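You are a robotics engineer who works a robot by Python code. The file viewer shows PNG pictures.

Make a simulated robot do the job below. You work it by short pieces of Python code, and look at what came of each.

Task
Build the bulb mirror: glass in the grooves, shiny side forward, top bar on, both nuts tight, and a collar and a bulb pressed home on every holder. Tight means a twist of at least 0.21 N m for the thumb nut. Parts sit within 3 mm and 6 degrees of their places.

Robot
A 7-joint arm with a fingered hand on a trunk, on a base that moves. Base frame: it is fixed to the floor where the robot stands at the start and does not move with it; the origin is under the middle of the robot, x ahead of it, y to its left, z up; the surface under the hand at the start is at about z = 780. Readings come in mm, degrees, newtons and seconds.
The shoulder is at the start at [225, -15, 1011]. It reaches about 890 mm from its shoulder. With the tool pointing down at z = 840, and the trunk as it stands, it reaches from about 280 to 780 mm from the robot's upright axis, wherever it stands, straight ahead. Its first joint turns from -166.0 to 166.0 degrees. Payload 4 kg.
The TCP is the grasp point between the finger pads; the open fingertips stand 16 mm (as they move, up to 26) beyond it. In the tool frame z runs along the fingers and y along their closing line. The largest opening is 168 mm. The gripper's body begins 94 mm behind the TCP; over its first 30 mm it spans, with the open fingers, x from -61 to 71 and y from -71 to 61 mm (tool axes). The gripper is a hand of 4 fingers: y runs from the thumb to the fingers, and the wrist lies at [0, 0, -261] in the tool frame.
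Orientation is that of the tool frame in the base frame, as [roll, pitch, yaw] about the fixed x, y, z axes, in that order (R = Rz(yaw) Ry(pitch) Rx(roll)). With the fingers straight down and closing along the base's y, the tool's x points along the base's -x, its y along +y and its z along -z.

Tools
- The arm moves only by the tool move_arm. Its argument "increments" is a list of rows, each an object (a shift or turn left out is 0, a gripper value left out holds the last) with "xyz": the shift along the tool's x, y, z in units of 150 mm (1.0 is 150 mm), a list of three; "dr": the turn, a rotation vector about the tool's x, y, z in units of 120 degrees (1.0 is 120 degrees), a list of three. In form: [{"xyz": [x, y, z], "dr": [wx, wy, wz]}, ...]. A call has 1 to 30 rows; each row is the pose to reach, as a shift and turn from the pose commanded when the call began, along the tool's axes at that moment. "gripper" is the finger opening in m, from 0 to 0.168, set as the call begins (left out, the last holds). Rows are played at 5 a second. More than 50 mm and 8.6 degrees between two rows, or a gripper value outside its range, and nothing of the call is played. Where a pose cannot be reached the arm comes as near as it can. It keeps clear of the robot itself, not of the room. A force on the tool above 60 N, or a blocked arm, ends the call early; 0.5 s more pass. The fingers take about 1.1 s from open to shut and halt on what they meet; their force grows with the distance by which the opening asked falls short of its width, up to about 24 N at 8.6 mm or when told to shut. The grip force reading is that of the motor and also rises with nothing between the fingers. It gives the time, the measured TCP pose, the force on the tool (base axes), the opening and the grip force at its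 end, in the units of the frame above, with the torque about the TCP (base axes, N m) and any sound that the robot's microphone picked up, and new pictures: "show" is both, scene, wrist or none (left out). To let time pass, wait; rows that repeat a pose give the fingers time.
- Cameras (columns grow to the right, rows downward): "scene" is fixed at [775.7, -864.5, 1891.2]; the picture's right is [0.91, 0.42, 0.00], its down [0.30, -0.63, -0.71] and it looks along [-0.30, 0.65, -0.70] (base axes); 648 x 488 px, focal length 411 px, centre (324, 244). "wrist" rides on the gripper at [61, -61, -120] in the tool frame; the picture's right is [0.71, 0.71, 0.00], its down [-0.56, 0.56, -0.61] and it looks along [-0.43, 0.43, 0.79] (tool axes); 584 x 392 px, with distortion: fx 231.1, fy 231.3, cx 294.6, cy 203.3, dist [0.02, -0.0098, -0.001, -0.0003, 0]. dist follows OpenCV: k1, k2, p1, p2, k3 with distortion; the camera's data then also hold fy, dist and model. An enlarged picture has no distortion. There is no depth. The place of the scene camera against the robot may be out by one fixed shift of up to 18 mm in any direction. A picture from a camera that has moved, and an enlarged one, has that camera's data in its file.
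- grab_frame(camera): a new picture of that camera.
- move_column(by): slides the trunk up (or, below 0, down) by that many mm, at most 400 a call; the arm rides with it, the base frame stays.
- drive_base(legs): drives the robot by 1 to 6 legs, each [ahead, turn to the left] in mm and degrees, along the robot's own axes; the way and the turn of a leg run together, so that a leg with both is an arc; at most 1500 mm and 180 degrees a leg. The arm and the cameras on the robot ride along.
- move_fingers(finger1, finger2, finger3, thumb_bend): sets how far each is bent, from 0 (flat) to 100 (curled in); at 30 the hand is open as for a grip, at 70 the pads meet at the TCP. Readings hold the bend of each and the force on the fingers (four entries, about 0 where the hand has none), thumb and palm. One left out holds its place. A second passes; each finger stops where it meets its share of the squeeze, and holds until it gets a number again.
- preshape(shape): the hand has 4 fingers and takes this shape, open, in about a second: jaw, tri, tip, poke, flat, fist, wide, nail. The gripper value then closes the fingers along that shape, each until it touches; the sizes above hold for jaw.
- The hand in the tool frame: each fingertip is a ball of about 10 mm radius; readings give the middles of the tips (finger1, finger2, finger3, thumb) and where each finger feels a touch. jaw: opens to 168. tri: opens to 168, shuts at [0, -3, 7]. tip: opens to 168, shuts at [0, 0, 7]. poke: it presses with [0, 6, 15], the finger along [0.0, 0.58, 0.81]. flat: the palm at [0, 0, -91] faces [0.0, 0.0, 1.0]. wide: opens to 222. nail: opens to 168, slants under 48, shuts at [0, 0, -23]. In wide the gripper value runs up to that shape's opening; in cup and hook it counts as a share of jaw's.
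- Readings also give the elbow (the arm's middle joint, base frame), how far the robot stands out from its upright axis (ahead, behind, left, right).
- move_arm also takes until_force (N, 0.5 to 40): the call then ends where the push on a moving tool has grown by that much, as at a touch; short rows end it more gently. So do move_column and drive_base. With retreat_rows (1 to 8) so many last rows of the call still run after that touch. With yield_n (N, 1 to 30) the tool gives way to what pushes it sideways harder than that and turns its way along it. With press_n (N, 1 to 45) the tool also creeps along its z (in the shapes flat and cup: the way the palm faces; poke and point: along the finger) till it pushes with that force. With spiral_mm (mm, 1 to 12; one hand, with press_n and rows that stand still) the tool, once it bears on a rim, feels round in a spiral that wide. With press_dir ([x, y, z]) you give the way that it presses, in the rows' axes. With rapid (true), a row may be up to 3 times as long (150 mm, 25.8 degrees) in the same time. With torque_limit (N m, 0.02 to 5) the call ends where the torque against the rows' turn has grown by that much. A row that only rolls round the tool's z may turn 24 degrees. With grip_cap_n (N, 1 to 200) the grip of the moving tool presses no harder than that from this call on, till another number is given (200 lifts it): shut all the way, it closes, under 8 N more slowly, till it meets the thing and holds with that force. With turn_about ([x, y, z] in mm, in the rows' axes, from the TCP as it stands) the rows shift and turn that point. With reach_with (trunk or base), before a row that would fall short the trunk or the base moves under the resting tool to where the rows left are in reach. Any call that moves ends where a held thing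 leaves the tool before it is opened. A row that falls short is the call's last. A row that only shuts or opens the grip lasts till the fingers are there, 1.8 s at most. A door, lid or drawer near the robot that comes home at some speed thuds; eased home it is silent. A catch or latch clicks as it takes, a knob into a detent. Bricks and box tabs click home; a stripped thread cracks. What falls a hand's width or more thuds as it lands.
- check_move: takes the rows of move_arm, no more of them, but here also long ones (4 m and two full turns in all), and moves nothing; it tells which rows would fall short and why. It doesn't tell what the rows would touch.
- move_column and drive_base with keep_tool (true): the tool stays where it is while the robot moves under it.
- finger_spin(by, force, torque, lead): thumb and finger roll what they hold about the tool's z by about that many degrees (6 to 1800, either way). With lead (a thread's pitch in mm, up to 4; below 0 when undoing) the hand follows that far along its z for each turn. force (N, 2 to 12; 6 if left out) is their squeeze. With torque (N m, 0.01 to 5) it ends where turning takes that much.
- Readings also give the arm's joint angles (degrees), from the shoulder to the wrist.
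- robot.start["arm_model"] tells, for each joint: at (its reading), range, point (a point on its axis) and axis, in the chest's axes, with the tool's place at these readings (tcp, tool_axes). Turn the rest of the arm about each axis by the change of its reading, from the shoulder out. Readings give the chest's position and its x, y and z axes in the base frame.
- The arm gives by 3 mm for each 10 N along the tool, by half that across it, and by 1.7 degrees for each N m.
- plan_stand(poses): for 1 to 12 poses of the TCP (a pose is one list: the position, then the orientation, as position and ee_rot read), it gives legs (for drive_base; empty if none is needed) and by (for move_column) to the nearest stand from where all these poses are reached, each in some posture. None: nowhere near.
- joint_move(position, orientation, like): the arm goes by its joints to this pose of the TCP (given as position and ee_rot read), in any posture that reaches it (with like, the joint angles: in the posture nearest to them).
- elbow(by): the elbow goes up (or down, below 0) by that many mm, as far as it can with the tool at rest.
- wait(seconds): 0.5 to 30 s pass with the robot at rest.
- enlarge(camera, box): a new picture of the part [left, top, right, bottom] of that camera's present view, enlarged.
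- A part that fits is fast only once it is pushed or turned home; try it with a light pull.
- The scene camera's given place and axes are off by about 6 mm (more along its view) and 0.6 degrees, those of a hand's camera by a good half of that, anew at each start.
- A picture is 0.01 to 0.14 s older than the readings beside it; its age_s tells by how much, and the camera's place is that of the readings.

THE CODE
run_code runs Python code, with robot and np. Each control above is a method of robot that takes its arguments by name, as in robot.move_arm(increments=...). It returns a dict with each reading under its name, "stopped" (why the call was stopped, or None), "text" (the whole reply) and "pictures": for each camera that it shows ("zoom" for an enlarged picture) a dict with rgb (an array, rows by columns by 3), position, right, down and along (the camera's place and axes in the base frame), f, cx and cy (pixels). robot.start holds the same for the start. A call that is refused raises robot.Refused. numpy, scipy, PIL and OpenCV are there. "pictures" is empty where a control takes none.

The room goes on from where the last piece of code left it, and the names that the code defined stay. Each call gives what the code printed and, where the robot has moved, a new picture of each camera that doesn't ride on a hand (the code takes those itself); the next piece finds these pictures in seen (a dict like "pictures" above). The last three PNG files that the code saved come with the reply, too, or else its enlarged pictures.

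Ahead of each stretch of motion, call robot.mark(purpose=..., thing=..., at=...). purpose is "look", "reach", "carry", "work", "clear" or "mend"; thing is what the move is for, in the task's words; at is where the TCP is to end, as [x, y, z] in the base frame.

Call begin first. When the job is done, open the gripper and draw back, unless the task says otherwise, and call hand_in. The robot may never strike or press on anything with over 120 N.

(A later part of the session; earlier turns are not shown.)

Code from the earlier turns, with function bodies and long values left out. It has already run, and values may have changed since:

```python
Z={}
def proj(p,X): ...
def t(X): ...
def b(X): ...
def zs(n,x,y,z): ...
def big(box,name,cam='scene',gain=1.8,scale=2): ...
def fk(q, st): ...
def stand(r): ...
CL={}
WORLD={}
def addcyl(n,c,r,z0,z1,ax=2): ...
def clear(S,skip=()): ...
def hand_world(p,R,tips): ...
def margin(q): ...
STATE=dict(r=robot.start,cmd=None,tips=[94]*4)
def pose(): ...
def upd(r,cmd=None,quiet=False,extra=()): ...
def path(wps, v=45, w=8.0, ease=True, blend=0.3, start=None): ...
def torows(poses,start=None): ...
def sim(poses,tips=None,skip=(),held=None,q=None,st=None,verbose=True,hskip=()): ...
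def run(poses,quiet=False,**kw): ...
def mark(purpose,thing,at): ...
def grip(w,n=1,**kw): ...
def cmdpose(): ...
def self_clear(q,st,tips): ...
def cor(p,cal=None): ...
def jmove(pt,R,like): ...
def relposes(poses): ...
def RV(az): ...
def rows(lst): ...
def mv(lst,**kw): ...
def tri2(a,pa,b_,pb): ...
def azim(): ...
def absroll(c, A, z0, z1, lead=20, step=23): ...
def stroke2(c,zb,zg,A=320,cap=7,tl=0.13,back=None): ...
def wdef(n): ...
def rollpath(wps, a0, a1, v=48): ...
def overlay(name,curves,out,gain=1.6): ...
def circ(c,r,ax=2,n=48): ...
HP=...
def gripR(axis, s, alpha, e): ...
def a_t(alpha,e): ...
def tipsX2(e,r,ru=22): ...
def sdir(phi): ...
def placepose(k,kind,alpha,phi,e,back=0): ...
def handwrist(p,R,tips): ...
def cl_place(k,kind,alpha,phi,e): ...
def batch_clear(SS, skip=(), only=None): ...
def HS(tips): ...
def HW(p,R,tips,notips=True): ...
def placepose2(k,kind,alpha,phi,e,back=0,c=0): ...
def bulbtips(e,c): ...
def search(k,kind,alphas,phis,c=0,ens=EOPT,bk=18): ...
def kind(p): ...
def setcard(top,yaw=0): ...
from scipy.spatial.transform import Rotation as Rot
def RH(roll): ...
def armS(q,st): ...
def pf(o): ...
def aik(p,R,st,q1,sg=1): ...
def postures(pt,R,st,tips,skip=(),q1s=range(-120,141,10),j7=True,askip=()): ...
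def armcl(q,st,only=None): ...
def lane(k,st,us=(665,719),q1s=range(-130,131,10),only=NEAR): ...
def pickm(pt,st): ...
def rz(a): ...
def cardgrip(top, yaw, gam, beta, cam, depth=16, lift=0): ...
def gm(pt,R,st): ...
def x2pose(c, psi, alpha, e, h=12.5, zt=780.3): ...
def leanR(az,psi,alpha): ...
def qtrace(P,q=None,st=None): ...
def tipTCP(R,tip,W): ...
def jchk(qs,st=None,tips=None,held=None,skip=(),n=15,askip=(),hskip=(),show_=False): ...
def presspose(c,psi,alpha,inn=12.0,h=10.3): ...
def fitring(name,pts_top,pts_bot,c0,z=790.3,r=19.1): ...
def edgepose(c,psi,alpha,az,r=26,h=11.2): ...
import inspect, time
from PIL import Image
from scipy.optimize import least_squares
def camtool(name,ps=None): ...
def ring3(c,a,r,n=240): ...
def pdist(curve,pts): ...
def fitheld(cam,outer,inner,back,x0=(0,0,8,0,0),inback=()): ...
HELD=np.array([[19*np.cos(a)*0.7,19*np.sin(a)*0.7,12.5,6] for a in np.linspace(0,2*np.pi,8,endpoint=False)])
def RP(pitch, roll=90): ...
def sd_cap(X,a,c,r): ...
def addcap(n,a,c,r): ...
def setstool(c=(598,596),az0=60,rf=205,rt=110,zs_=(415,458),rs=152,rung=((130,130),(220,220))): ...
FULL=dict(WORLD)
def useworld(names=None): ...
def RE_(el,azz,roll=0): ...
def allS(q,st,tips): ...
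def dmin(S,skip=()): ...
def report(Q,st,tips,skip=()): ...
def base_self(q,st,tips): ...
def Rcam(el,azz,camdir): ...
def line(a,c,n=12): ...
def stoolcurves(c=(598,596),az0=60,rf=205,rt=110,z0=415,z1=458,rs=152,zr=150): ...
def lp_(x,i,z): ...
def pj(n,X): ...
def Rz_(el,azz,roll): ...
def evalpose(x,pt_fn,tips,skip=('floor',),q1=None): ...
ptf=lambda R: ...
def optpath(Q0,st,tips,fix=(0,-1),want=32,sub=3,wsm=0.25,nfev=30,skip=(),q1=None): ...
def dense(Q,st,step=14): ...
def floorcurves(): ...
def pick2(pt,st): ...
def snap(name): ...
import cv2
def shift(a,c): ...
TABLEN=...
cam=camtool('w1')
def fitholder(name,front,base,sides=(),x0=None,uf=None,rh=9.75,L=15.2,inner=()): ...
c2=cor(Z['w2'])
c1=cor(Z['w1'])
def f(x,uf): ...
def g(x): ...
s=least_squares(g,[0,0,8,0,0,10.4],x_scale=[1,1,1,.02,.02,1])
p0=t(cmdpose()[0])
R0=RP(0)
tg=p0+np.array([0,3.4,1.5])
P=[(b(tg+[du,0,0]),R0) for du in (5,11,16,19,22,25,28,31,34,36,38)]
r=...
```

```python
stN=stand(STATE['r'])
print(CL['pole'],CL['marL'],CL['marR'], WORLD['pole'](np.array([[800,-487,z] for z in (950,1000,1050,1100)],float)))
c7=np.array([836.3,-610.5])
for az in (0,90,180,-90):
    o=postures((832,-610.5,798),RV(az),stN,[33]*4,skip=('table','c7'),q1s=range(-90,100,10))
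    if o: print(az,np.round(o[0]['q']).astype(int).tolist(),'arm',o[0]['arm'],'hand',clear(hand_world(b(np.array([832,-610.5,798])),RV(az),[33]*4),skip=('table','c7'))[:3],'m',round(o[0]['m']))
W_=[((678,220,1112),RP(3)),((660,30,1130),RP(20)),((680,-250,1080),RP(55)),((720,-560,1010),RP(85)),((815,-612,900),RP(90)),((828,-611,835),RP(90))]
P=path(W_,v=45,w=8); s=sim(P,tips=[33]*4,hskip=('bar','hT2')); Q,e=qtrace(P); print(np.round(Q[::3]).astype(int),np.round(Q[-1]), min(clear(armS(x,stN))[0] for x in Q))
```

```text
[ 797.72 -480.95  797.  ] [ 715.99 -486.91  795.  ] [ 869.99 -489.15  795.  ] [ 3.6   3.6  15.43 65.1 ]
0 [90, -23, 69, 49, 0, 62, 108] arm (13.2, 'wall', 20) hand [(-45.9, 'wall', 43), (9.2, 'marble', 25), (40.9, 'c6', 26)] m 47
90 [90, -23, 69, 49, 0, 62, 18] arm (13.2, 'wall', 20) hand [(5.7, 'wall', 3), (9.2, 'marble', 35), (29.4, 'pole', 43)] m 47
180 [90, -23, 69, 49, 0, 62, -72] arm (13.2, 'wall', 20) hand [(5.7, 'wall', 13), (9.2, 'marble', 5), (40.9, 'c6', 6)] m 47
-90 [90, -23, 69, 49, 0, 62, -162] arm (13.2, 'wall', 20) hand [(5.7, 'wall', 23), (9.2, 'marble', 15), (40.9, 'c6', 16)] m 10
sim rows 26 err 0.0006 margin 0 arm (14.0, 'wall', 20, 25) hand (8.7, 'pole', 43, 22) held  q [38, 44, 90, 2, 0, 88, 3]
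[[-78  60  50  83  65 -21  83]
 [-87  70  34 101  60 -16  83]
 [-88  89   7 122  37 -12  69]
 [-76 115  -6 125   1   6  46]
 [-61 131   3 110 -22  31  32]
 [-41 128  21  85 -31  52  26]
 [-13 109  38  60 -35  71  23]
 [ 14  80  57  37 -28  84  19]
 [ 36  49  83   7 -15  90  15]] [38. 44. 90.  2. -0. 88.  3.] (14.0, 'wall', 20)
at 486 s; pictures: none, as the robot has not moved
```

```python
Pr=path([((672,222,1114),RP(4))],v=25); qa=sim(Pr,tips=[33]*4,hskip=('bar','hT2'))['q']
def bulge(qs,st):
    T=np.array([fk(qs[0]+(qs[1]-qs[0])*s_,st)[0] for s_ in np.linspace(0,1,15)]);d=T[-1]-T[0];s_=np.clip((T-T[0])@d/(d@d),0,1)
    return round(np.linalg.norm(T-T[0]-s_[:,None]*d,axis=1).max()), round(min(T[0,2],T[-1,2])-T[:,2].min())
for az in (90,180):
  for pt in [(790,-615,880),(740,-615,900)]:
    for q1 in (50,70):
        qc=aik(b(np.array(pt,float)),RV(az),stN,q1,1)
        if qc is None: continue
        print(az,pt,np.round(qc).astype(int).tolist(),jchk([qa,qc],stN,[33]*4,n=25,show_=(q1==70 and az==180)),bulge([qa,qc],stN))
```

```text
sim rows 4 err 0.0000 margin 18 arm (35.6, 'card', 23, 0) hand (22.7, 'glass', 37, 0) held  q [-84, 62, 43, 89, 66, -15, 83]
90 (790, -615, 880) [50, 32, 53, 63, 0, 64, 3] {'arm': (-47.4, 'bar', 20, np.float64(0.38)), 'hand': (-64.2, 'wall', 1, np.float64(0.71)), 'held': (1000000000.0,), 'self': 223} (216, 2)
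90 (790, -615, 880) [70, 6, 48, 72, 0, 60, 9] {'arm': (-48.3, 'bar', 20, np.float64(0.38)), 'hand': (-70.8, 'wall', 8, np.float64(0.67)), 'held': (1000000000.0,), 'self': 223} (233, 2)
90 (740, -615, 900) [50, 36, 42, 78, 0, 60, -2] {'arm': (-38.5, 'bar', 23, np.float64(0.33)), 'hand': (-63.7, 'wall', 3, np.float64(0.54)), 'held': (1000000000.0,), 'self': 223} (216, 4)
90 (740, -615, 900) [70, 10, 37, 87, 0, 56, 5] {'arm': (-48.0, 'bar', 23, np.float64(0.33)), 'hand': (-63.4, 'wall', 2, np.float64(0.54)), 'held': (1000000000.0,), 'self': 223} (233, 3)
180 (790, -615, 880) [50, 32, 53, 63, 0, 64, -87] {'arm': (-47.4, 'bar', 20, np.float64(0.38)), 'hand': (-65.4, 'wall', 10, np.float64(0.67)), 'held': (1000000000.0,), 'self': 223} (216, 2)
[[710, 200, 1095], [745, 175, 1077], [778, 148, 1059], [808, 119, 1042], [836, 89, 1025], [861, 56, 1008], [884, 22, 993], [903, -14, 978], [920, -50, 964], [934, -88, 951], [944, -127, 939], [952, -166, 928], [956, -205, 918], [957, -245, 910], [955, -286, 902], [950, -325, 895], [941, -365, 890], [929, -404, 886], [914, -443, 882], [895, -480, 880], [874, -516, 878], [849, -551, 878], [821, -584, 879], [790, -615, 880]]
180 (790, -615, 880) [70, 6, 48, 72, 0, 60, -81] {'arm': (-48.3, 'bar', 20, np.float64(0.38)), 'hand': (-73.6, 'wall', 18, np.float64(0.71)), 'held': (1000000000.0,), 'self': 223} (233, 2)
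180 (740, -615, 900) [50, 36, 42, 78, 0, 60, -92] {'arm': (-38.5, 'bar', 23, np.float64(0.33)), 'hand': (-63.4, 'wall', 13, np.float64(0.5)), 'held': (1000000000.0,), 'self': 223} (216, 4)
[[710, 197, 1097], [745, 170, 1080], [777, 141, 1063], [806, 109, 1046], [833, 76, 1031], [856, 41, 1015], [877, 4, 1001], [894, -33, 987], [908, -72, 974], [919, -111, 962], [927, -151, 951], [931, -191, 940], [932, -231, 931], [930, -271, 923], [925, -310, 916], [916, -349, 910], [905, -387, 905], [890, -424, 902], [872, -460, 899], [851, -495, 897], [827, -528, 896], [801, -559, 897], [772, -588, 898], [740, -615, 900]]
180 (740, -615, 900) [70, 10, 37, 87, 0, 56, -85] {'arm': (-48.0, 'bar', 23, np.float64(0.33)), 'hand': (-64.1, 'wall', 12, np.float64(0.5)), 'held': (1000000000.0,), 'self': 223} (233, 3)
at 486 s; pictures: none, as the robot has not moved
```

```python
def midsearch(qa,qc,st,tips,n=250,seed=0,want=45,held=None,skip=(),sig=(20,20,20,20,20,25,0),init=None):
    rng=np.random.default_rng(seed);qa=np.array(qa,float);qc=np.array(qc,float)
    def sc(qm):
        if margin(qm).min()<10: return -1e3+margin(qm).min()
        d=1e9
        for a,c in ((qa,qm),(qm,qc)):
            for s_ in np.linspace(0,1,9)[1:-1]:
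                S,p,R=allS(a+(c-a)*s_,st,tips);d=min(d,dmin(S,skip).min())
        d=min(d,dmin(allS(qm,st,tips)[0],skip).min(),self_clear(qm,st,tips))
        bl=max(bulge([qa,qm],st)[0],bulge([qm,qc],st)[0]);sk=max(bulge([qa,qm],st)[1],bulge([qm,qc],st)[1])
        return min(d,want)-0.12*(np.abs(qm-qa).max()+np.abs(qc-qm).max())-0.05*np.linalg.norm(qm-(qa+qc)/2)-max(0,bl-170)-max(0,sk-35)
    x=(qa+qc)/2 if init is None else np.array(init,float);fx=sc(x);s_=1.0
    for i in range(n):
        y=x+rng.normal(size=7)*np.array(sig)*s_*(rng.random(7)<0.6);fy=sc(y)
        if fy>fx:x,fx=y,fy
        s_=max(0.12,s_*0.99)
    return x,fx
qc=aik(b(np.array([800,-615,860.])),RV(180),stN,62,1);print(np.round(qc))
t0=time.time();qm,fx=midsearch(qa,qc,stN,[33]*4,n=260,init=[-30,60,0,115,20,10,0]);print(np.round(qm),fx,time.time()-t0)
print(jchk([qa,qm,qc],stN,[33]*4,n=12,show_=True),bulge([qa,qm],stN),bulge([qm,qc],stN))
```

```text
[ 62.  16.  53.  67.   0.  60. -83.]
[-16.  69.   7.  99.  47.  45.   0.] -32.688659107686206 36.37437891960144
[[717, 159, 1114], [752, 94, 1113], [776, 28, 1112], [791, -37, 1111], [796, -99, 1109], [794, -158, 1108], [784, -213, 1108], [769, -263, 1108], [748, -308, 1109], [724, -347, 1110], [697, -381, 1112], [727, -396, 1092], [754, -414, 1071], [777, -434, 1048], [795, -456, 1026], [810, -479, 1002], [820, -502, 978], [825, -526, 954], [825, -549, 930], [821, -572, 907], [813, -594, 883], [800, -615, 860]]
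{'arm': (28.3, 'wall', 20, np.float64(0.73)), 'hand': (-22.1, 'nutR', 43, np.float64(0.45)), 'held': (1000000000.0,), 'self': 221} (111, 5) (66, 0)
at 486 s; pictures: none, as the robot has not moved
```

```python
res=[]
for pa,pit in [((600,-150,1080),60),((560,-200,1050),75),((600,-100,1080),70),((540,-120,1050),85),((560,-60,1080),70)]:
    Pa=path([((676,221,1114),RP(4)),((645,40,1130),RP(25)),(pa,RP(pit))],v=45,w=8)
    s=sim(Pa,tips=[33]*4,hskip=('bar','hT2'),verbose=False); qb=s['q']
    for pc in [(660,-610,920),(620,-600,920),(700,-625,900)]:
        for q1 in (55,70,85):
            qc=aik(b(np.array(pc,float)),RV(180),stN,q1,1)
            if qc is None: continue
            c=jchk([qb,qc],stN,[33]*4,n=14);bl=bulge([qb,qc],stN)
            res.append((min(c['arm'][0],c['hand'][0],s['hand'][0]+25,200-bl[0],3*s['margin']),pa,pit,pc,q1,np.round(qb).astype(int).tolist(),np.round(qc).astype(int).tolist(),c['hand'],bl,s['hand'],round(s['margin'])))
for x in sorted(res,key=lambda x:-x[0])[:6]:print(x)
```

```text
(42.1, (540, -120, 1050), 85, (620, -600, 920), 55, [-66, 112, -2, 111, -1, 67, 40], [55, 41, 21, 108, 0, 51, -102], (42.1, 'pole', 13, np.float64(0.77)), (104, 0), (24.9, 'card', 29, 0), 18)
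(34.9, (560, -60, 1080), 70, (620, -600, 920), 55, [-74, 105, -8, 114, 5, 55, 49], [55, 41, 21, 108, 0, 51, -102], (34.9, 'pole', 13, np.float64(0.85)), (121, 0), (25.0, 'card', 29, 0), 18)
(33.3, (540, -120, 1050), 85, (620, -600, 920), 70, [-66, 112, -2, 111, -1, 67, 40], [70, 21, 17, 114, 0, 49, -96], (33.3, 'pole', 13, np.float64(0.77)), (119, 0), (24.9, 'card', 29, 0), 18)
(np.float64(30.173297472443465), (600, -150, 1080), 60, (620, -600, 920), 55, [-70, 125, -9, 118, -10, 41, 38], [55, 41, 21, 108, 0, 51, -102], (31.2, 'pole', 13, np.float64(0.77)), (95, 0), (24.9, 'card', 29, 0), 10)
(29.1, (600, -100, 1080), 70, (620, -600, 920), 55, [-66, 109, -4, 109, -2, 55, 44], [55, 41, 21, 108, 0, 51, -102], (29.1, 'pole', 13, np.float64(0.77)), (103, 0), (25.0, 'card', 29, 0), 18)
(27.2, (560, -60, 1080), 70, (620, -600, 920), 70, [-74, 105, -8, 114, 5, 55, 49], [70, 21, 17, 114, 0, 49, -96], (27.2, 'pole', 13, np.float64(0.85)), (135, 0), (25.0, 'card', 29, 0), 18)
at 486 s; pictures: none, as the robot has not moved
```

```python
p0=t(pose()[0])
mark('clear','collar',(676,221,1114))
P=[(b(p0+[du,dv,dz]),RP(pt)) for du,dv,dz,pt in [(-1.5,-0.5,0,0),(-3,-1,0,0),(-10,-1,0,0),(-26,-1.5,3,1.5),(-44,-2,8,4)]]
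r=run(P,gripper=0.048); STATE['tips']=[33]*4
big([225,80,365,230],'w1',cam='wrist',gain=1.4)
big([420,125,465,165],'s1',gain=1.5)
```

```text
t=487.9 stop: None | tcp [ 684.57  224.1  1111.7 ] z [0.998, 0.002, -0.067] y [0.049, -0.705, 0.708] | F [0.13 0.59 0.3 ] T [0.02, 0.0, 0.0] | w 47.4 gf 0.0 [0.0, 0.0, 0.0, 0.0, 0.1, 0.0] | q [-82, 61, 44, 88, 65, -16, 82] cz 1102.5
    joints allow a turn about the tool's z of : [110.0, -270.0]
    stops so far : 1
at 488 s; pictures: scene, w1.png, s1.png
```

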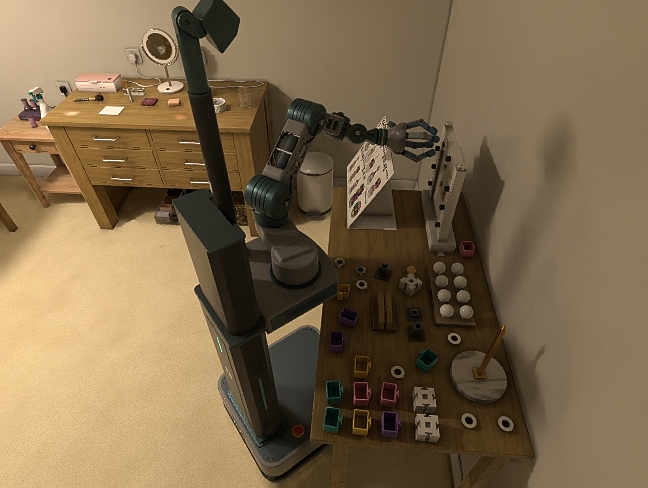

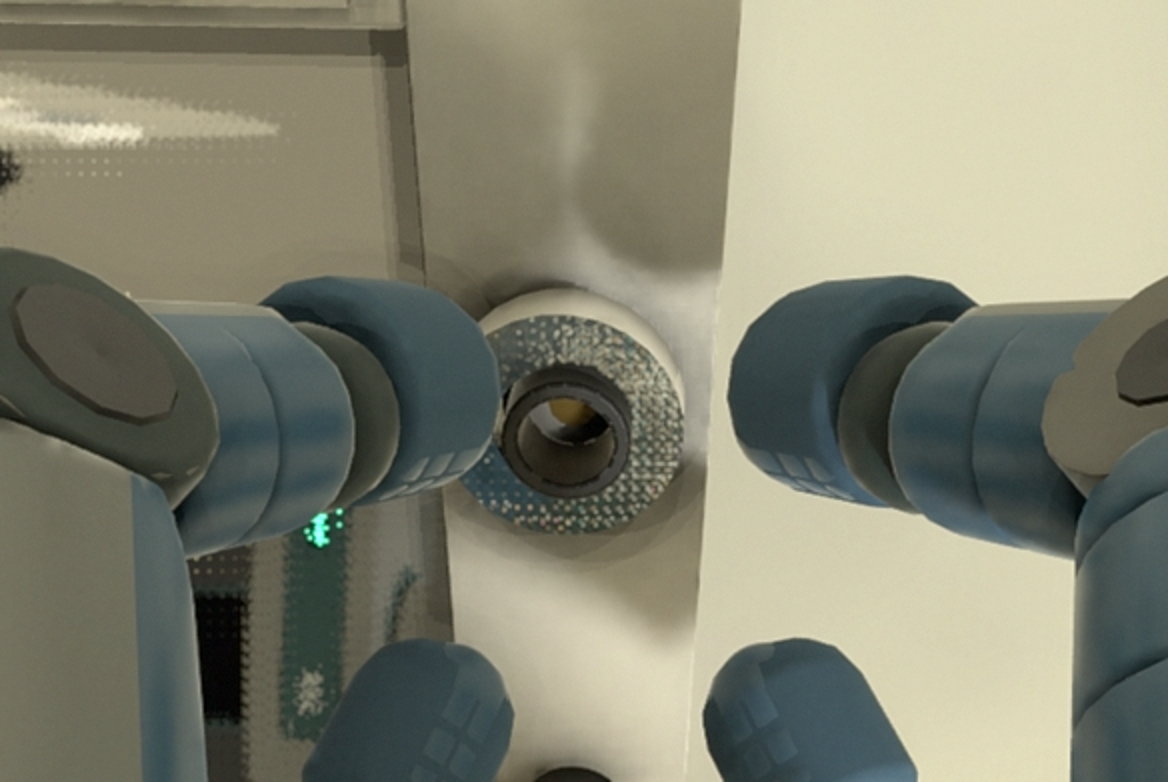

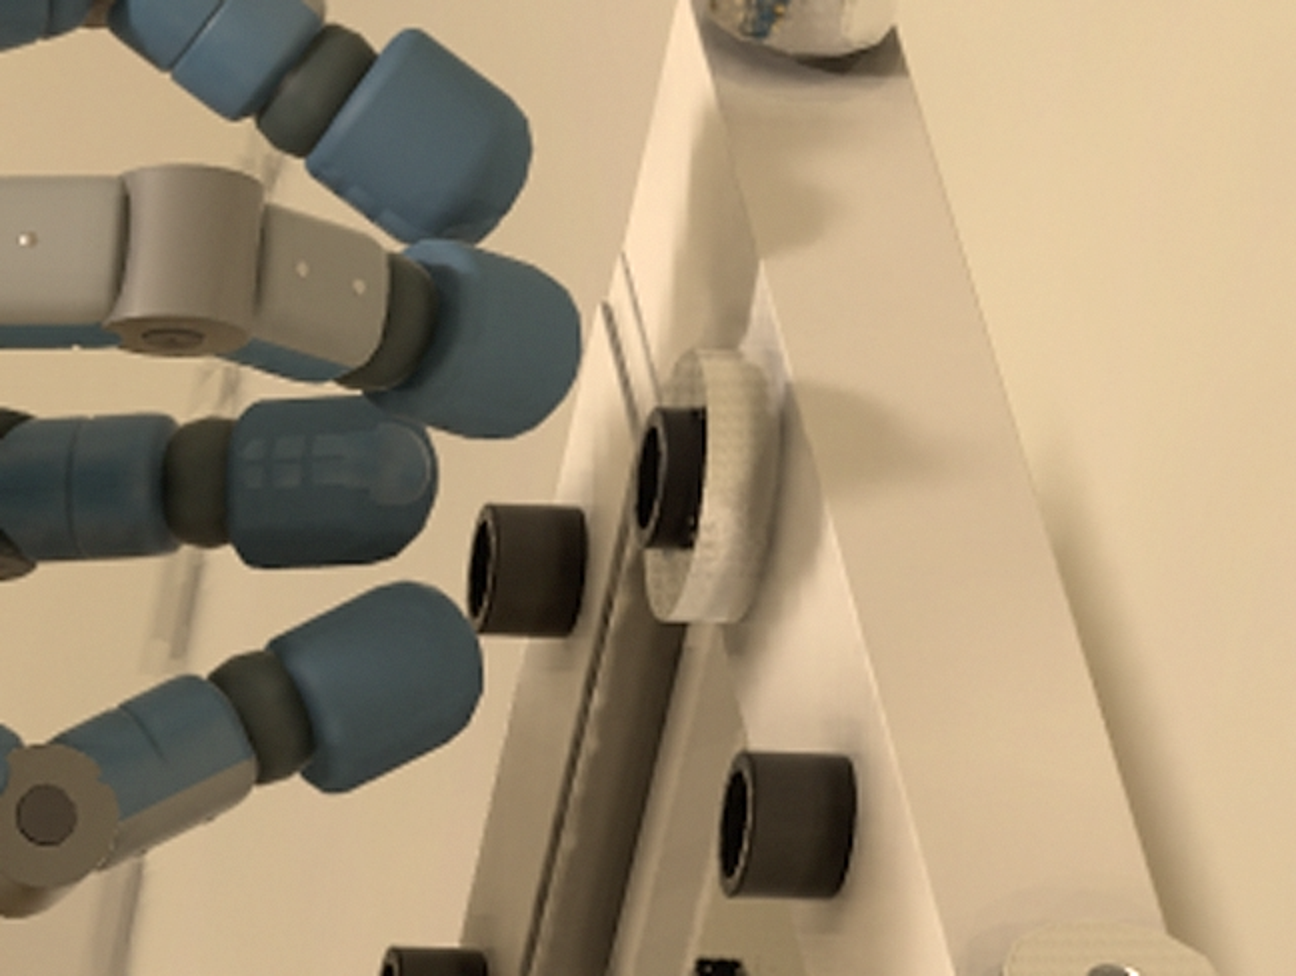

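```python
def addcollar(k):
    addcyl('k'+k,HP[k],19.5,727,737.5,ax=0); FULL['k'+k]=WORLD['k'+k]; TABLEN.append('k'+k)
addcollar('T2'); print(WORLD['kT2'](np.array([[720,224.3,1104.6],[730,250,1104.6]])))
mark('reach','collar',(832,-611,798))
Pa=path([((668,190,1120),RP(9)),((640,40,1130),RP(27)),((540,-120,1050),RP(85))],v=45,w=8); s=sim(Pa)
r=run(Pa)
stN=stand(r); qc=aik(b(np.array([620,-600,920.])),RV(180),stN,55,1)
c=jchk([r['joint angles'],qc],stN,n=20);print(c)
if c['hand'][0]>25:
    r=jmove((620,-600,920),RV(180),qc)
    P=path([((780,-613,880),RV(180)),((826,-612,835),RV(180))],v=40); s=sim(P,skip=('c7',))
    if s['hand'][0]>8 and s['err']<0.001:
        r=run(P); big([200,40,400,270],'w1',cam='wrist',gain=1.6)
```

```text
[7.  6.2]
sim rows 14 err 0.0001 margin 21 arm (78.0, 'card', 23, 0) hand (32.7, 'hT2', 37, 0) held  q [-65, 112, -3, 111, -2, 67, 40]
t=491.2 stop: None | tcp [ 539.74 -121.47 1050.7 ] z [0.083, 0.009, -0.997] y [0.705, -0.707, 0.052] | F [ 1.08  0.01 -0.4 ] T [-0.02, 0.01, 0.0] | w 47.4 gf 0.2 [0.1, 0.0, 0.1, 0.0, 0.1, 0.1] | q [-65, 112, -3, 111, -3, 67, 40] cz 1102.9
    joints allow a turn about the tool's z of : [130.0, -220.0]
    stops so far : 1
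{'arm': (115.3, 'pole', 23, np.float64(0.79)), 'hand': (40.5, 'pole', 13, np.float64(0.79)), 'held': (1000000000.0,), 'self': 136}
t=495.1 stop: None | tcp [ 620.09 -600.98  919.2 ] z [0.0, 0.0, -1.0] y [0.707, 0.707, 0.0] | F [-0.3  -0.21 -0.4 ] T [0.02, 0.02, -0.03] | w 47.4 gf 0.0 [0.0, 0.0, 0.0, 0.0, 0.0, 0.1] | q [53, 44, 22, 108, 0, 51, -102] cz 1103.3
    stops so far : 1
sim rows 8 err 0.0002 margin 43 arm (16.9, 'wall', 20, 7) hand (11.7, 'wall', 23, 7) held  q [58, 18, 62, 55, 0, 63, -82]
t=497.1 stop: None | tcp [ 826.56 -610.52  834.1 ] z [0.0, 0.002, -1.0] y [0.708, 0.706, 0.002] | F [0.31 1.06 0.4 ] T [-0.02, -0.02, -0.01] | w 47.4 gf 0.1 [0.0, 0.0, 0.0, 0.0, 0.0, 0.0] | q [58, 18, 62, 56, 0, 62, -82] cz 1103.4
    joints allow a turn about the tool's z of : [260.0, -90.0]
    stops so far : 1
at 497 s; pictures: scene, w1.png
```

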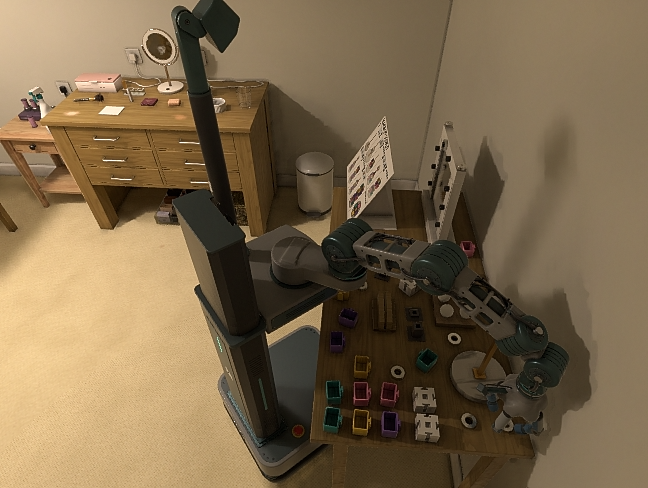

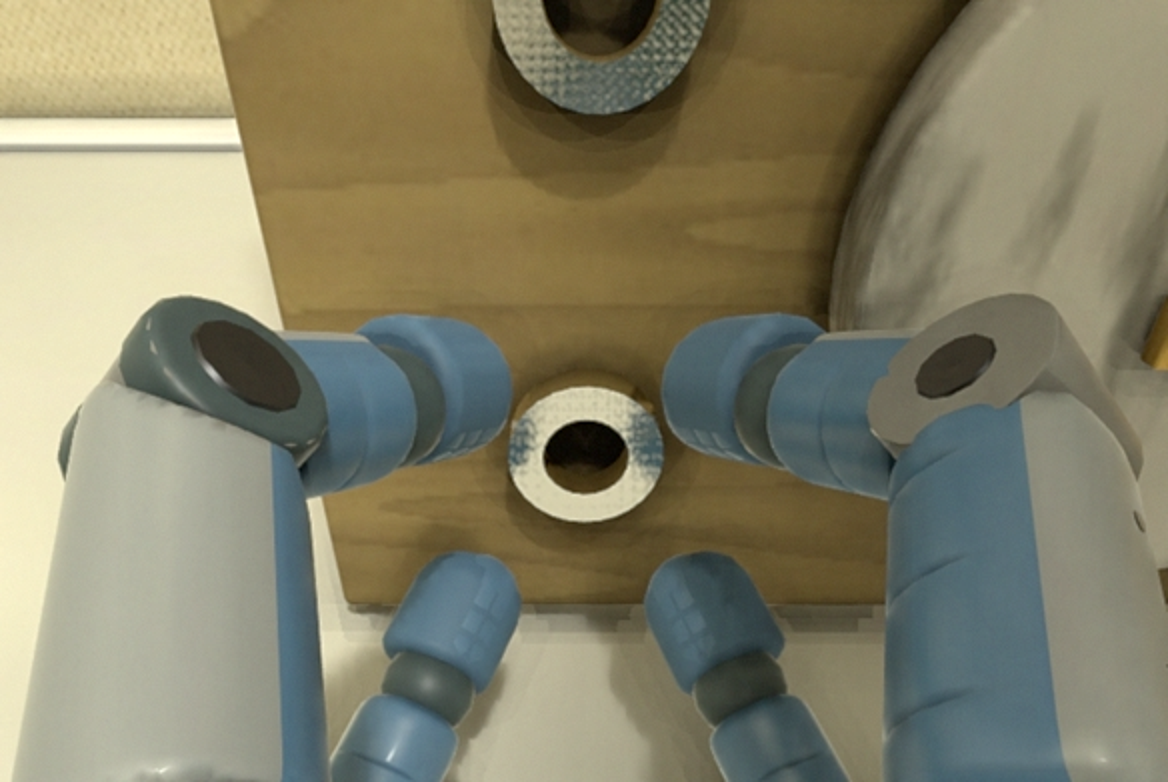

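```python
c,res=fitring('w1',[(509,456),(663,454),(586,386),(586,522)],[],[836,-610]);print(c,res)
print('table back',zs('w1',585,603,780.3),'skirt foot',zs('w1',100,118,0),'skirt top',zs('w1',100,151,108), 'c6 edge',zs('w1',600,114,790.3),zs('w1',495,0,790.3),zs('w1',710,0,790.3))
print('marble',zs('w1',832,290,795),zs('w1',860,160,795))
```

```text
[ 835.82 -609.76] [-0.4 -0.4 -0.  -0. ]
table back [ 891.49 -609.28  780.3 ] skirt foot [  885.94 -1116.42     0.  ] skirt top [  897.43 -1070.12   108.  ] c6 edge [ 761.77 -607.91  790.3 ] [ 744.29 -626.39  790.3 ] [ 744.48 -589.32  790.3 ]
marble [ 793.22 -559.78  795.  ] [ 768.85 -559.46  795.  ]
at 497 s; pictures: none, as the robot has not moved
```

```python
Rv=RV(180); tx=np.array([832.0,-609.8])
P=path([(np.r_[tx,814],Rv),(np.r_[tx,803],Rv)],v=14)
r=run(P)
p0=t(pose()[0])
r=run([(b(np.r_[tx,z]),Rv) for z in (800,797,794)],until_force=1.5)
big([230,110,370,270],'w1',cam='wrist',gain=1.6)
```

```text
t=498.4 stop: None | tcp [ 831.93 -611.34  806.  ] z [0.001, 0.001, -1.0] y [0.708, 0.706, 0.002] | F [ 0.11 -0.26  0.6 ] T [-0.03, 0.0, 0.0] | w 47.4 gf 0.1 [0.0, 0.0, 0.0, 0.0, 0.1, 0.0] | q [59, 17, 66, 53, 0, 61, -81] cz 1103.3
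    joints allow a turn about the tool's z of : [260.0, -90.0]
    stops so far : 1
t=499.6 stop: stopped in row 3: the force on the tool changed by as much as was asked; the commanded pose now lies on the row's line, as far along as the tool got | tcp [ 832.64 -608.72  797.3 ] z [0.001, 0.001, -1.0] y [0.708, 0.706, 0.002] | F [0.41 0.48 0.7 ] T [0.0, 0.01, 0.0] | w 48.1 gf 0.0 [0.1, 0.4, 0.2, 0.1, 0.3, 0.0] | q [59, 17, 67, 54, 0, 59, -81] cz 1103.3
    touch : [None, [-0.1, 34.9, 18.2], None, [0.0, -35.1, 18.5]]
    joints allow a turn about the tool's z of : [260.0, -90.0]
    stops so far : 1
    stopped in row 3 : the force on the tool changed by as much as was asked; the commanded pose now lies on the row's line, as far along as the tool got
at 500 s; pictures: scene, w1.png
```

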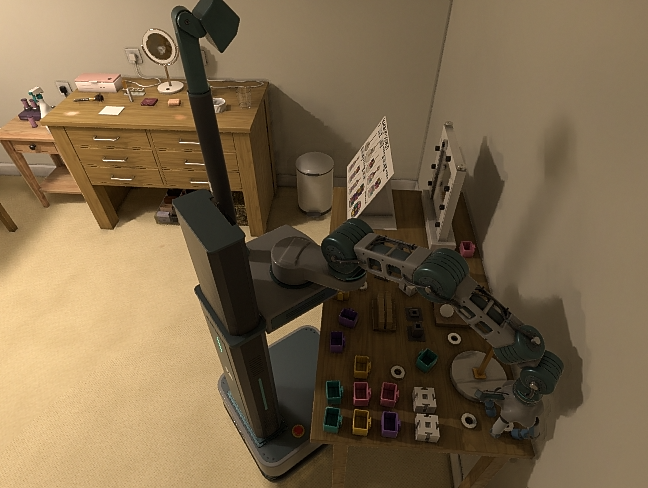

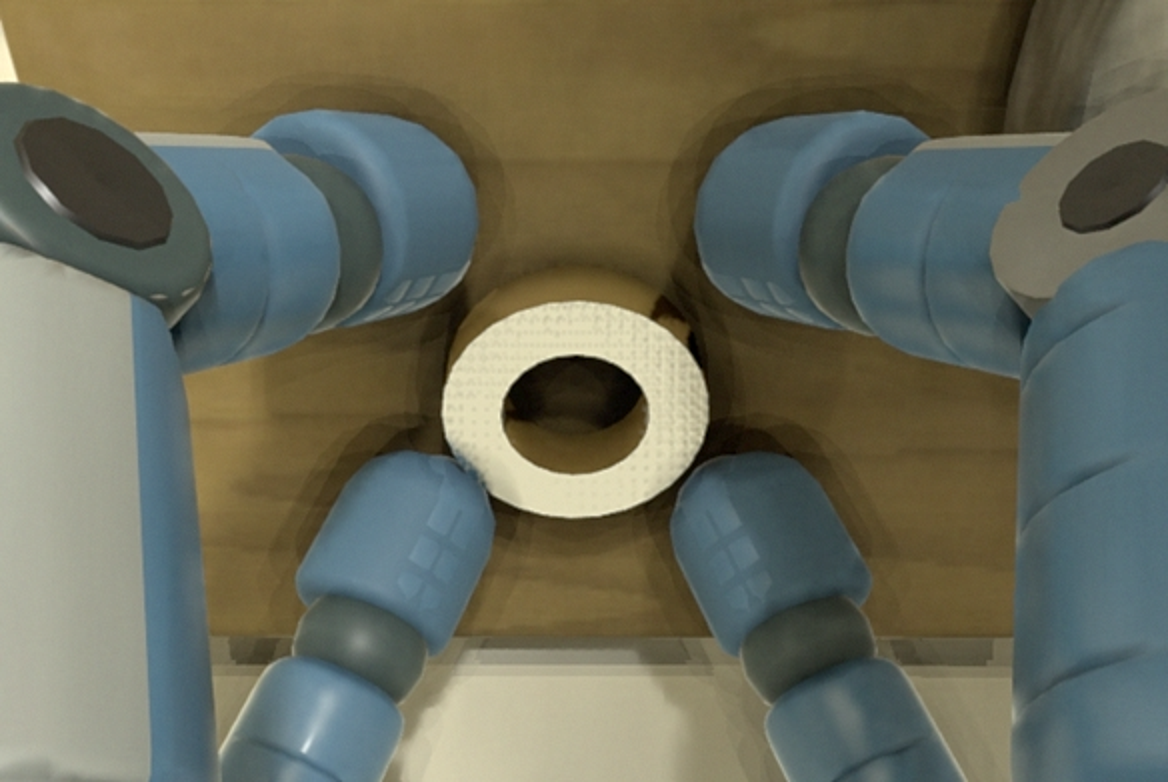

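```python
def hold(r): 
    return min(r['finger forces'][i] for i in (0,1,2,4))
def tz(r):
    return np.round(np.mean([x[2] for x in r['touch'] if x is not None]),2) if r.get('touch') else None
r=grip(0.0,n=5,grip_cap_n=3,press_n=4)
STATE['tips']=[26]*4
if hold(r)>1.2:
    mark('carry','collar',(719,*HP['T1']))
    p0=t(pose()[0])
    r=run(path([(p0+[-2,0,16],Rv)],v=8)); a0=snap('h0'); print('tz',tz(r))
    if hold(r)>1.2:
        P=path([((775,-612,870),Rv),((620,-600,915),Rv)],v=42); s=sim(P,skip=('c7',),held=HELD)
        r=run(P); a1=snap('h1'); print('tz',tz(r))
        Image.fromarray(np.clip(np.hstack([a0,a1])*1.6,0,255).astype(np.uint8)).save('a.png')
```

```text
t=501.2 stop: None | tcp [ 832.77 -609.2   797.4 ] z [0.001, -0.001, -1.0] y [0.701, 0.713, -0.0] | F [0.39 0.71 4.7 ] T [0.03, -0.1, -0.01] | w 33.4 gf 2.4 [2.1, 5.4, 4.4, 0.0, 3.2, 0.1] | q [59, 17, 67, 53, 0, 60, -82] cz 1103.4
    mean force : [0.4, 0.08, 4.21]
    touch : [[18.9, -0.2, 8.9], [0.0, 22.1, 12.1], [-19.8, -0.2, 12.5], [0.7, -18.6, 8.3]]
    joints allow a turn about the tool's z of : [260.0, -90.0]
    stops so far : 1
    fingertips [[26.9, 0.2, 5.9], [0.0, 26.6, 6.1], [-25.3, -0.1, 7.0], [-0.2, -25.8, 7.0]]
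t=502.4 stop: None | tcp [ 831.12 -608.77  812.9 ] z [0.001, 0.001, -1.0] y [0.708, 0.706, 0.002] | F [-1.09 -0.32  0.6 ] T [0.02, 0.0, 0.01] | w 33.4 gf 3.1 [2.1, 3.0, 2.6, 0.1, 3.1, 0.1] | q [59, 18, 65, 55, 0, 60, -81] cz 1103.3
    touch : [[18.7, 0.6, 7.7], [0.0, 18.7, 8.2], [-17.6, 0.7, 7.7], [-0.6, -16.9, 8.4]]
    joints allow a turn about the tool's z of : [260.0, -90.0]
    stops so far : 1
tz 8.0
sim rows 8 err 0.0001 margin 39 arm (24.3, 'wall', 20, 0) hand (22.1, 'wall', 13, 0) held (26.6, 'table', 6, 0) q [54, 43, 22, 108, 0, 50, -102]
t=504.4 stop: None | tcp [ 620.11 -598.73  914.6 ] z [-0.005, -0.002, -1.0] y [0.708, 0.706, -0.005] | F [ 0.74 -0.29  0.6 ] T [0.02, -0.01, -0.02] | w 33.4 gf 2.5 [2.0, 2.9, 2.5, 0.0, 3.0, 0.0] | q [54, 42, 22, 109, 0, 49, -102] cz 1103.3
    touch : [[19.2, 0.4, 7.4], [0.0, 18.7, 8.4], [-18.5, -0.5, 7.9], [-0.2, -18.5, 7.6]]
    joints allow a turn about the tool's z of : [280.0, -70.0]
    stops so far : 1
tz 7.83
at 504 s; pictures: scene, a.png
```

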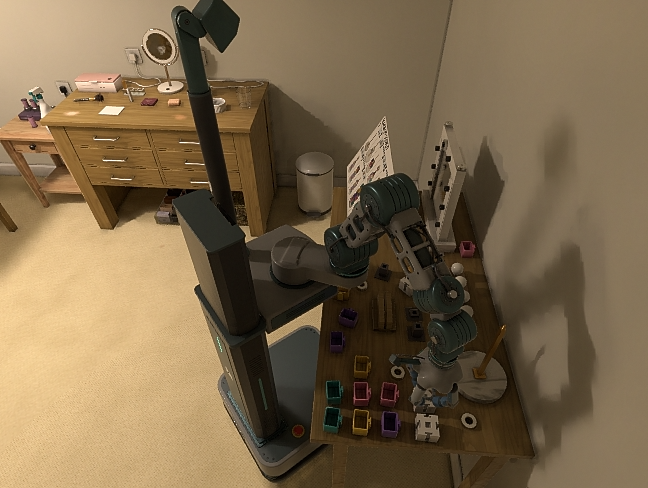

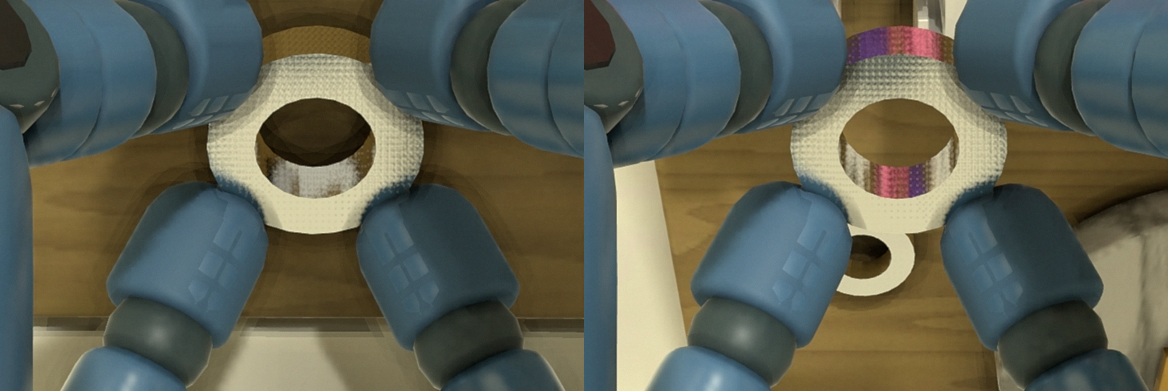

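```python
def edge(a):
    col=a[:,305:322].mean(1);g=np.linalg.norm(np.gradient(cv2.GaussianBlur(col,(1,0),0,sigmaY=1.0),axis=0),axis=1);o=[]
    for lo,hi in ((88,110),(188,208),(225,243)):
        i=lo+g[lo:hi].argmax();y0,y1,y2=g[i-1:i+2];o.append(round(float(i+0.5*(y0-y2)/(y0-2*y1+y2)),1))
    return o
print(edge(a0),edge(a1))
stN=stand(STATE['r']); qb=aik(b(np.array([545,-110,1045.])),RP(82),stN,-68,1)
c=jchk([STATE['r']['joint angles'],qb],stN,n=20);print(np.round(qb),c)
if c['hand'][0]>25:
    r=jmove((545,-110,1045),RP(82),qb); a1=snap('h1'); print('tz',tz(r),edge(a1))
    Image.fromarray(np.clip(np.hstack([a0,a1])*1.6,0,255).astype(np.uint8)).save('a.png')
    P=path([((640,30,1125),RP(27)),((668,115,1116),RP(7)),((682,134.3,1104.3),RP(0))],v=40,w=8); s=sim(P,held=HELD)
```

```text
[97.9, 197.7, 233.3] [98.1, 198.1, 232.9]
[-68. 112.  -2. 112.  -1.  62.  42.] {'arm': (110.1, 'pole', 23, np.float64(0.21)), 'hand': (42.9, 'pole', 13, np.float64(0.21)), 'held': (1000000000.0,), 'self': 108}
t=508.4 stop: None | tcp [ 545.23 -109.44 1045.5 ] z [0.138, -0.007, -0.99] y [0.699, -0.708, 0.102] | F [-0.5   0.63 -0.3 ] T [-0.01, -0.07, -0.02] | w 33.3 gf 3.3 [2.0, 2.7, 2.5, 0.0, 2.6, 0.1] | q [-31, 76, -26, 134, -1, 64, 40] cz 1108.2
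    touch : [[18.8, -0.5, 7.4], [-0.3, 19.6, 7.0], [-18.6, -0.4, 7.8], [-0.1, -18.4, 7.9]]
    stops so far : 1
tz 7.52 [98.6, 198.4, 233.8]
sim rows 13 err 0.0002 margin 7 arm (51.7, 'card', 23, 12) hand (13.8, 'card', 38, 12) held (21.8, 'hT1', 6, 12) q [-68, 48, 35, 122, 77, -28, 109]
at 508 s; pictures: scene, a.png
```

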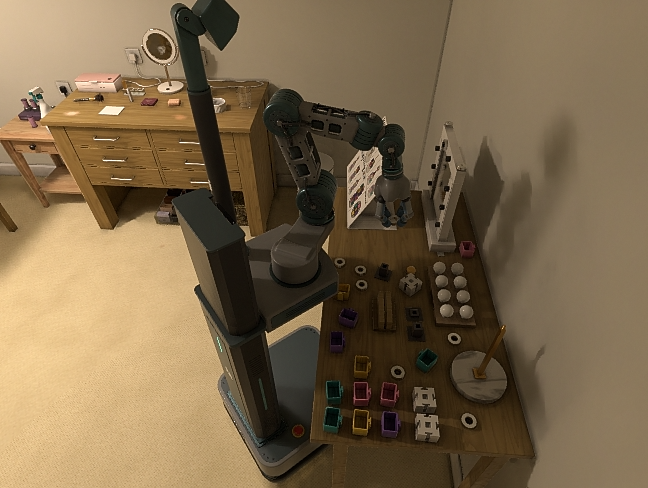

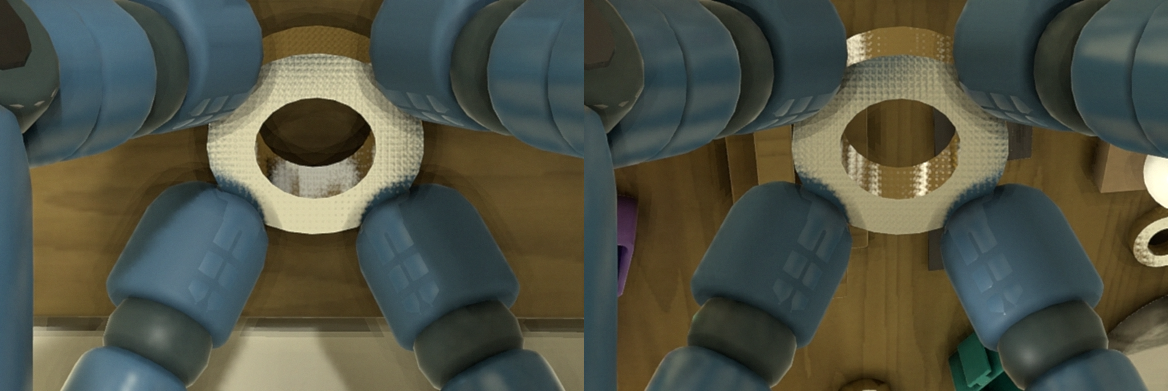

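```python
stN=stand(STATE['r']);res=[]
for w1,pit in [((640,30,1125),27),((600,0,1120),35),((580,-20,1100),30),((600,-40,1110),15),((620,-20,1120),10),((560,-60,1100),35)]:
    P=path([(w1,RP(pit)),((668,115,1116),RP(7)),((682,134.3,1104.3),RP(0)),((719,134.3,1104.3),RP(0))],v=40,w=8); s=sim(P,held=HELD,hskip=('bar','hT1'))
```

```text
sim rows 13 err 0.0002 margin 7 arm (29.9, 'card', 23, 12) hand (16.0, 'glass', 37, 12) held (16.1, 'glass', 5, 12) q [-62, 47, 36, 119, 74, -31, 105]
sim rows 13 err 0.0001 margin 4 arm (29.9, 'card', 23, 12) hand (16.0, 'glass', 37, 12) held (16.1, 'glass', 5, 12) q [-62, 46, 36, 119, 74, -31, 105]
sim rows 15 err 0.0002 margin 0 arm (29.9, 'card', 23, 14) hand (16.0, 'card', 38, 12) held (16.1, 'glass', 5, 14) q [-68, 55, 37, 115, 70, -32, 101]
sim rows 17 err 0.0002 margin 0 arm (29.9, 'card', 23, 16) hand (16.0, 'card', 38, 14) held (16.1, 'glass', 5, 16) q [-76, 65, 39, 108, 67, -32, 96]
sim rows 17 err 0.0002 margin 0 arm (29.9, 'card', 23, 16) hand (16.0, 'card', 38, 14) held (16.1, 'glass', 5, 16) q [-74, 62, 39, 110, 67, -32, 97]
sim rows 15 err 0.0002 margin 0 arm (29.9, 'card', 23, 14) hand (16.0, 'glass', 37, 14) held (16.1, 'glass', 5, 14) q [-70, 57, 38, 113, 69, -32, 100]
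at 508 s; pictures: none, as the robot has not moved
```

```python
P=path([((640,30,1125),RP(27)),((668,115,1116),RP(7)),((682,134.0,1104.3),RP(0))],v=40,w=8)
print(robot.check_move(increments=torows(P+[(b(np.array([719,134,1104.3])),RP(0))]))['text'][-300:])
r=run(P); a1=snap('h1'); print('tz',tz(r),edge(a1))
big([255,115,335,235],'w1',cam='wrist',gain=1.5)
```

```text
every row is in reach
fingertips at the last pose, as now bent (base frame): [[618.0, 407.0, 1125.0], [633.0, 373.0, 1124.0], [632.0, 374.0, 1088.0], [618.0, 407.0, 1088.0]]
t=512.2 stop: None | tcp [ 683.04  132.37 1105.7 ] z [1.0, -0.001, 0.005] y [-0.005, -0.711, 0.703] | F [ 0.19 -0.61  0.5 ] T [0.03, -0.04, 0.02] | w 33.4 gf 2.8 [2.0, 2.4, 2.4, 0.0, 2.2, 0.1] | q [-72, 54, 36, 119, 75, -29, 107] cz 1108.2
    touch : [[18.2, 0.2, 7.1], [-0.3, 18.4, 8.5], [-17.6, -0.2, 8.0], [0.3, -17.7, 7.8]]
    joints allow a turn about the tool's z of : [100.0, -290.0]
    stops so far : 1
tz 7.85 [97.3, 197.6, 232.6]
at 512 s; pictures: scene, w1.png
```

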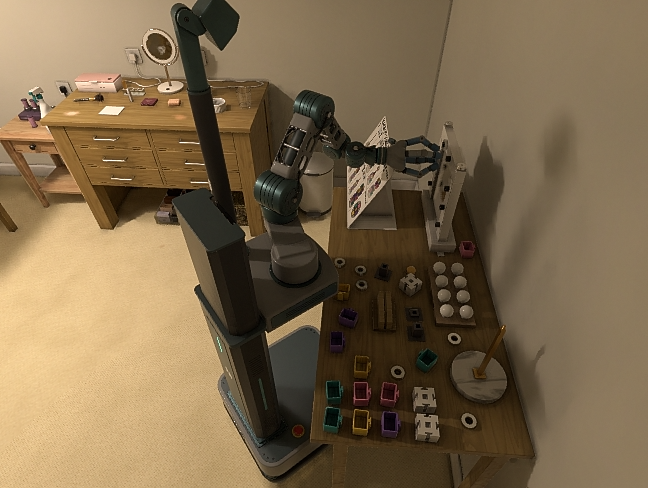

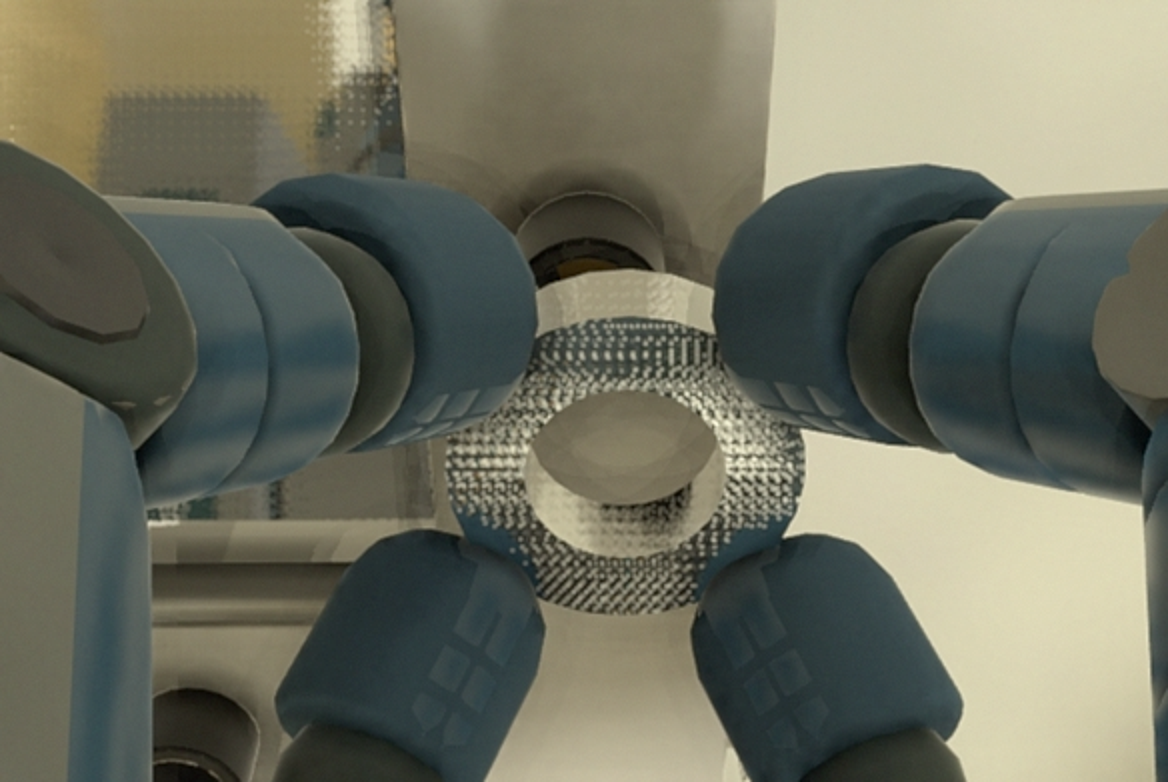

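```python
RHOLD=9.6; RIN=10.85
def fitcollar(name,outer=(),inner=(),back=(),inback=()):
    cam=camtool(name);a=np.array([0,0,1.])
    def g(x):
        o=[]
        for pts,dz,rr in ((outer,0,19.1),(inner,0,RIN),(back,10,19.1),(inback,10,RIN)):
            if len(pts): o+=pdist(proj(cam,ring3(x+dz*a,a,rr)),pts)
        return o
    s=least_squares(g,[0,0,8.]);return s.x,np.round(s.fun,1)
def fithold(name,front,base,x0,uf=722.7):
    c=cor(Z[name])
    def f(x):
        cf=np.array([uf,x[0],x[1]]);o=[]
        if len(front): o+=pdist(proj(c,b(ring3(cf+[0.6,0,0],(1,0,0),RHOLD))),front)
        if len(base): o+=pdist(proj(c,b(ring3(cf+[14.2,0,0],(1,0,0),RHOLD))),base)
        return o
    s=least_squares(f,x0);return s.x,np.round(s.fun,1)
cc,res=fitcollar('w1',[(446,475),(806,470),(625,614),(628,317)],[(525,478),(726,475),(626,390),(625,556)],[(630,269)],[(624,505)]);print(cc,res)
h,res=fithold('w1',[(590,238),(545,252),(636,254)],[(592,193),(536,218),(647,218)],HP['T1']);print(h,res)
p_,R_=pose();cb=t(p_+R_@(cc+[0,0,10]));print(cb,'need',h-cb[1:])
```

```text
[0.15 1.47 9.88] [-0.9 -1.1  0.3  0.9  0.9  1.1  1.8  1.  -1.4  0.1]
[ 134.63 1103.29] [-2.5 -1.3  0.7  0.5  2.8  1.2]
[ 702.92  131.41 1106.94] need [ 3.23 -3.65]
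at 512 s; pictures: none, as the robot has not moved
```

```python
g_=robot.grab_frame(camera='wrist'); print([k for k in g_.keys()])
pw=g_['pictures']['wrist']; print(g_.get('position'),g_.get('ee_rot'),STATE['r']['position'],STATE['r']['ee_rot'])
p_,R_=pose()
print(R_.T@(np.array(pw['position'])-p_), R_.T@(np.array(Z['w1']['position'])-p_), [np.round(R_.T@np.array(pw[k]),4) for k in ('right','down','along')])
s0=robot.start; pw0=s0['pictures']['wrist']; R0_=Rot.from_euler('xyz',s0['ee_rot'],degrees=True).as_matrix()
np.set_printoptions(precision=4)
print(R0_.T@(np.array(pw0['position'])-s0['position']),[R0_.T@np.array(pw0[k]) for k in ('right','down','along')])
np.set_printoptions(precision=2)
```

```text
['stopped', 'text', 'taken', 'pictures']
None None [587.0, 373.5, 1105.7] [89.6, -45.3, 111.7]
[  61.65  -61.03 -121.19] [  61.65  -61.03 -121.19] [array([0.7 , 0.71, 0.  ]), array([-0.56,  0.56, -0.61]), array([-0.44,  0.43,  0.79])]
[  61.396   -60.3016 -119.7023] [array([ 0.7056,  0.7086, -0.0021]), array([-0.5607,  0.5567, -0.6129]), array([-0.4332,  0.4336,  0.7901])]
at 512 s; pictures: none, as the robot has not moved
```

```python
A0=np.stack([[0.7071,0.7071,0],[-0.5587,0.5587,-0.6129],[-0.4334,0.4334,0.7901]],1);U_,_,V_=np.linalg.svd(A0);A0=U_@V_;C0=np.array([61.0,-60.8,-120.0])
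def picpose(name):
    p=Z[name];A=np.stack([p['right'],p['down'],p['along']],1).astype(float);U,_,V=np.linalg.svd(A);R=U@V@A0.T
    return np.array(p['position'])-R@C0,R
_camtool=camtool
def camtool(name,ps=None): return _camtool(name,picpose(name))
def fitcollar(name,outer=(),inner=(),back=(),inback=(),z=8.0):
    cam=camtool(name);a=np.array([0,0,1.])
    def g(x):
        o=[]
        for pts,dz,rr in ((outer,0,19.1*x[2]),(inner,0,RIN*x[2]),(back,10,19.1*x[2]),(inback,10,RIN*x[2])):
            if len(pts): o+=pdist(proj(cam,ring3(np.array([x[0],x[1],z])+dz*a,a,rr)),pts)
        return o
    s=least_squares(g,[0,0,1.],x_scale=[1,1,.05]);return np.array([s.x[0],s.x[1],z]),s.x[2],np.round(s.fun,1)
cc,k_,res=fitcollar('w1',[(446,475),(806,470),(625,614),(628,317)],[(525,478),(726,475),(626,390),(625,556)],[(630,269)],[(624,505)]);print(cc,k_,res)
p_,R_=picpose('w1');cb=t(p_+R_@(cc+[0,0,10]));print(t(p_),cb,'need',h-cb[1:])
```

```text
[1.7  0.33 8.  ] 0.9744289470498225 [-1.1 -1.4  0.7  0.5  0.8  1.   1.5  1.3 -0.8 -0.6]
[ 681.63  132.7  1105.35] [ 699.63  133.58 1106.84] need [ 1.06 -3.56]
at 512 s; pictures: none, as the robot has not moved
```

```python
def slide_on(dv,dz,R0,u0=None,uend=723,guard=2.5):
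    p0=t(pose()[0]); u0=u0 or p0[0]
    tg=p0+np.array([0,dv,dz]); D=uend-u0
    steps=[5,11,16]+list(np.arange(19,D+0.1,3.0))
    return run([(b(tg+[du,0,0]),R0) for du in steps],until_force=guard)
r=slide_on(1.5,-3.5,RP(0),u0=682)
big([255,135,335,255],'w1',cam='wrist',gain=1.5)
```

```text
t=515.2 stop: stopped in row 11: the force on the tool changed by as much as was asked; the commanded pose now lies on the row's line, as far along as the tool got | tcp [ 722.19  134.9  1101.2 ] z [1.0, 0.005, -0.001] y [0.004, -0.706, 0.708] | F [-0.28  0.11 -0.3 ] T [0.02, -0.01, -0.02] | w 33.3 gf 3.4 [2.1, 3.0, 2.7, 0.0, 2.2, 0.1] | q [-66, 52, 37, 116, 71, -32, 102] cz 1108.2
    touch : [[19.2, 0.6, 8.7], [0.1, 19.1, 8.0], [-18.4, 0.3, 8.3], [-1.4, -18.3, 8.5]]
    joints allow a turn about the tool's z of : [100.0, -290.0]
    stops so far : 1
    stopped in row 11 : the force on the tool changed by as much as was asked; the commanded pose now lies on the row's line, as far along as the tool got
at 515 s; pictures: scene, w1.png
```

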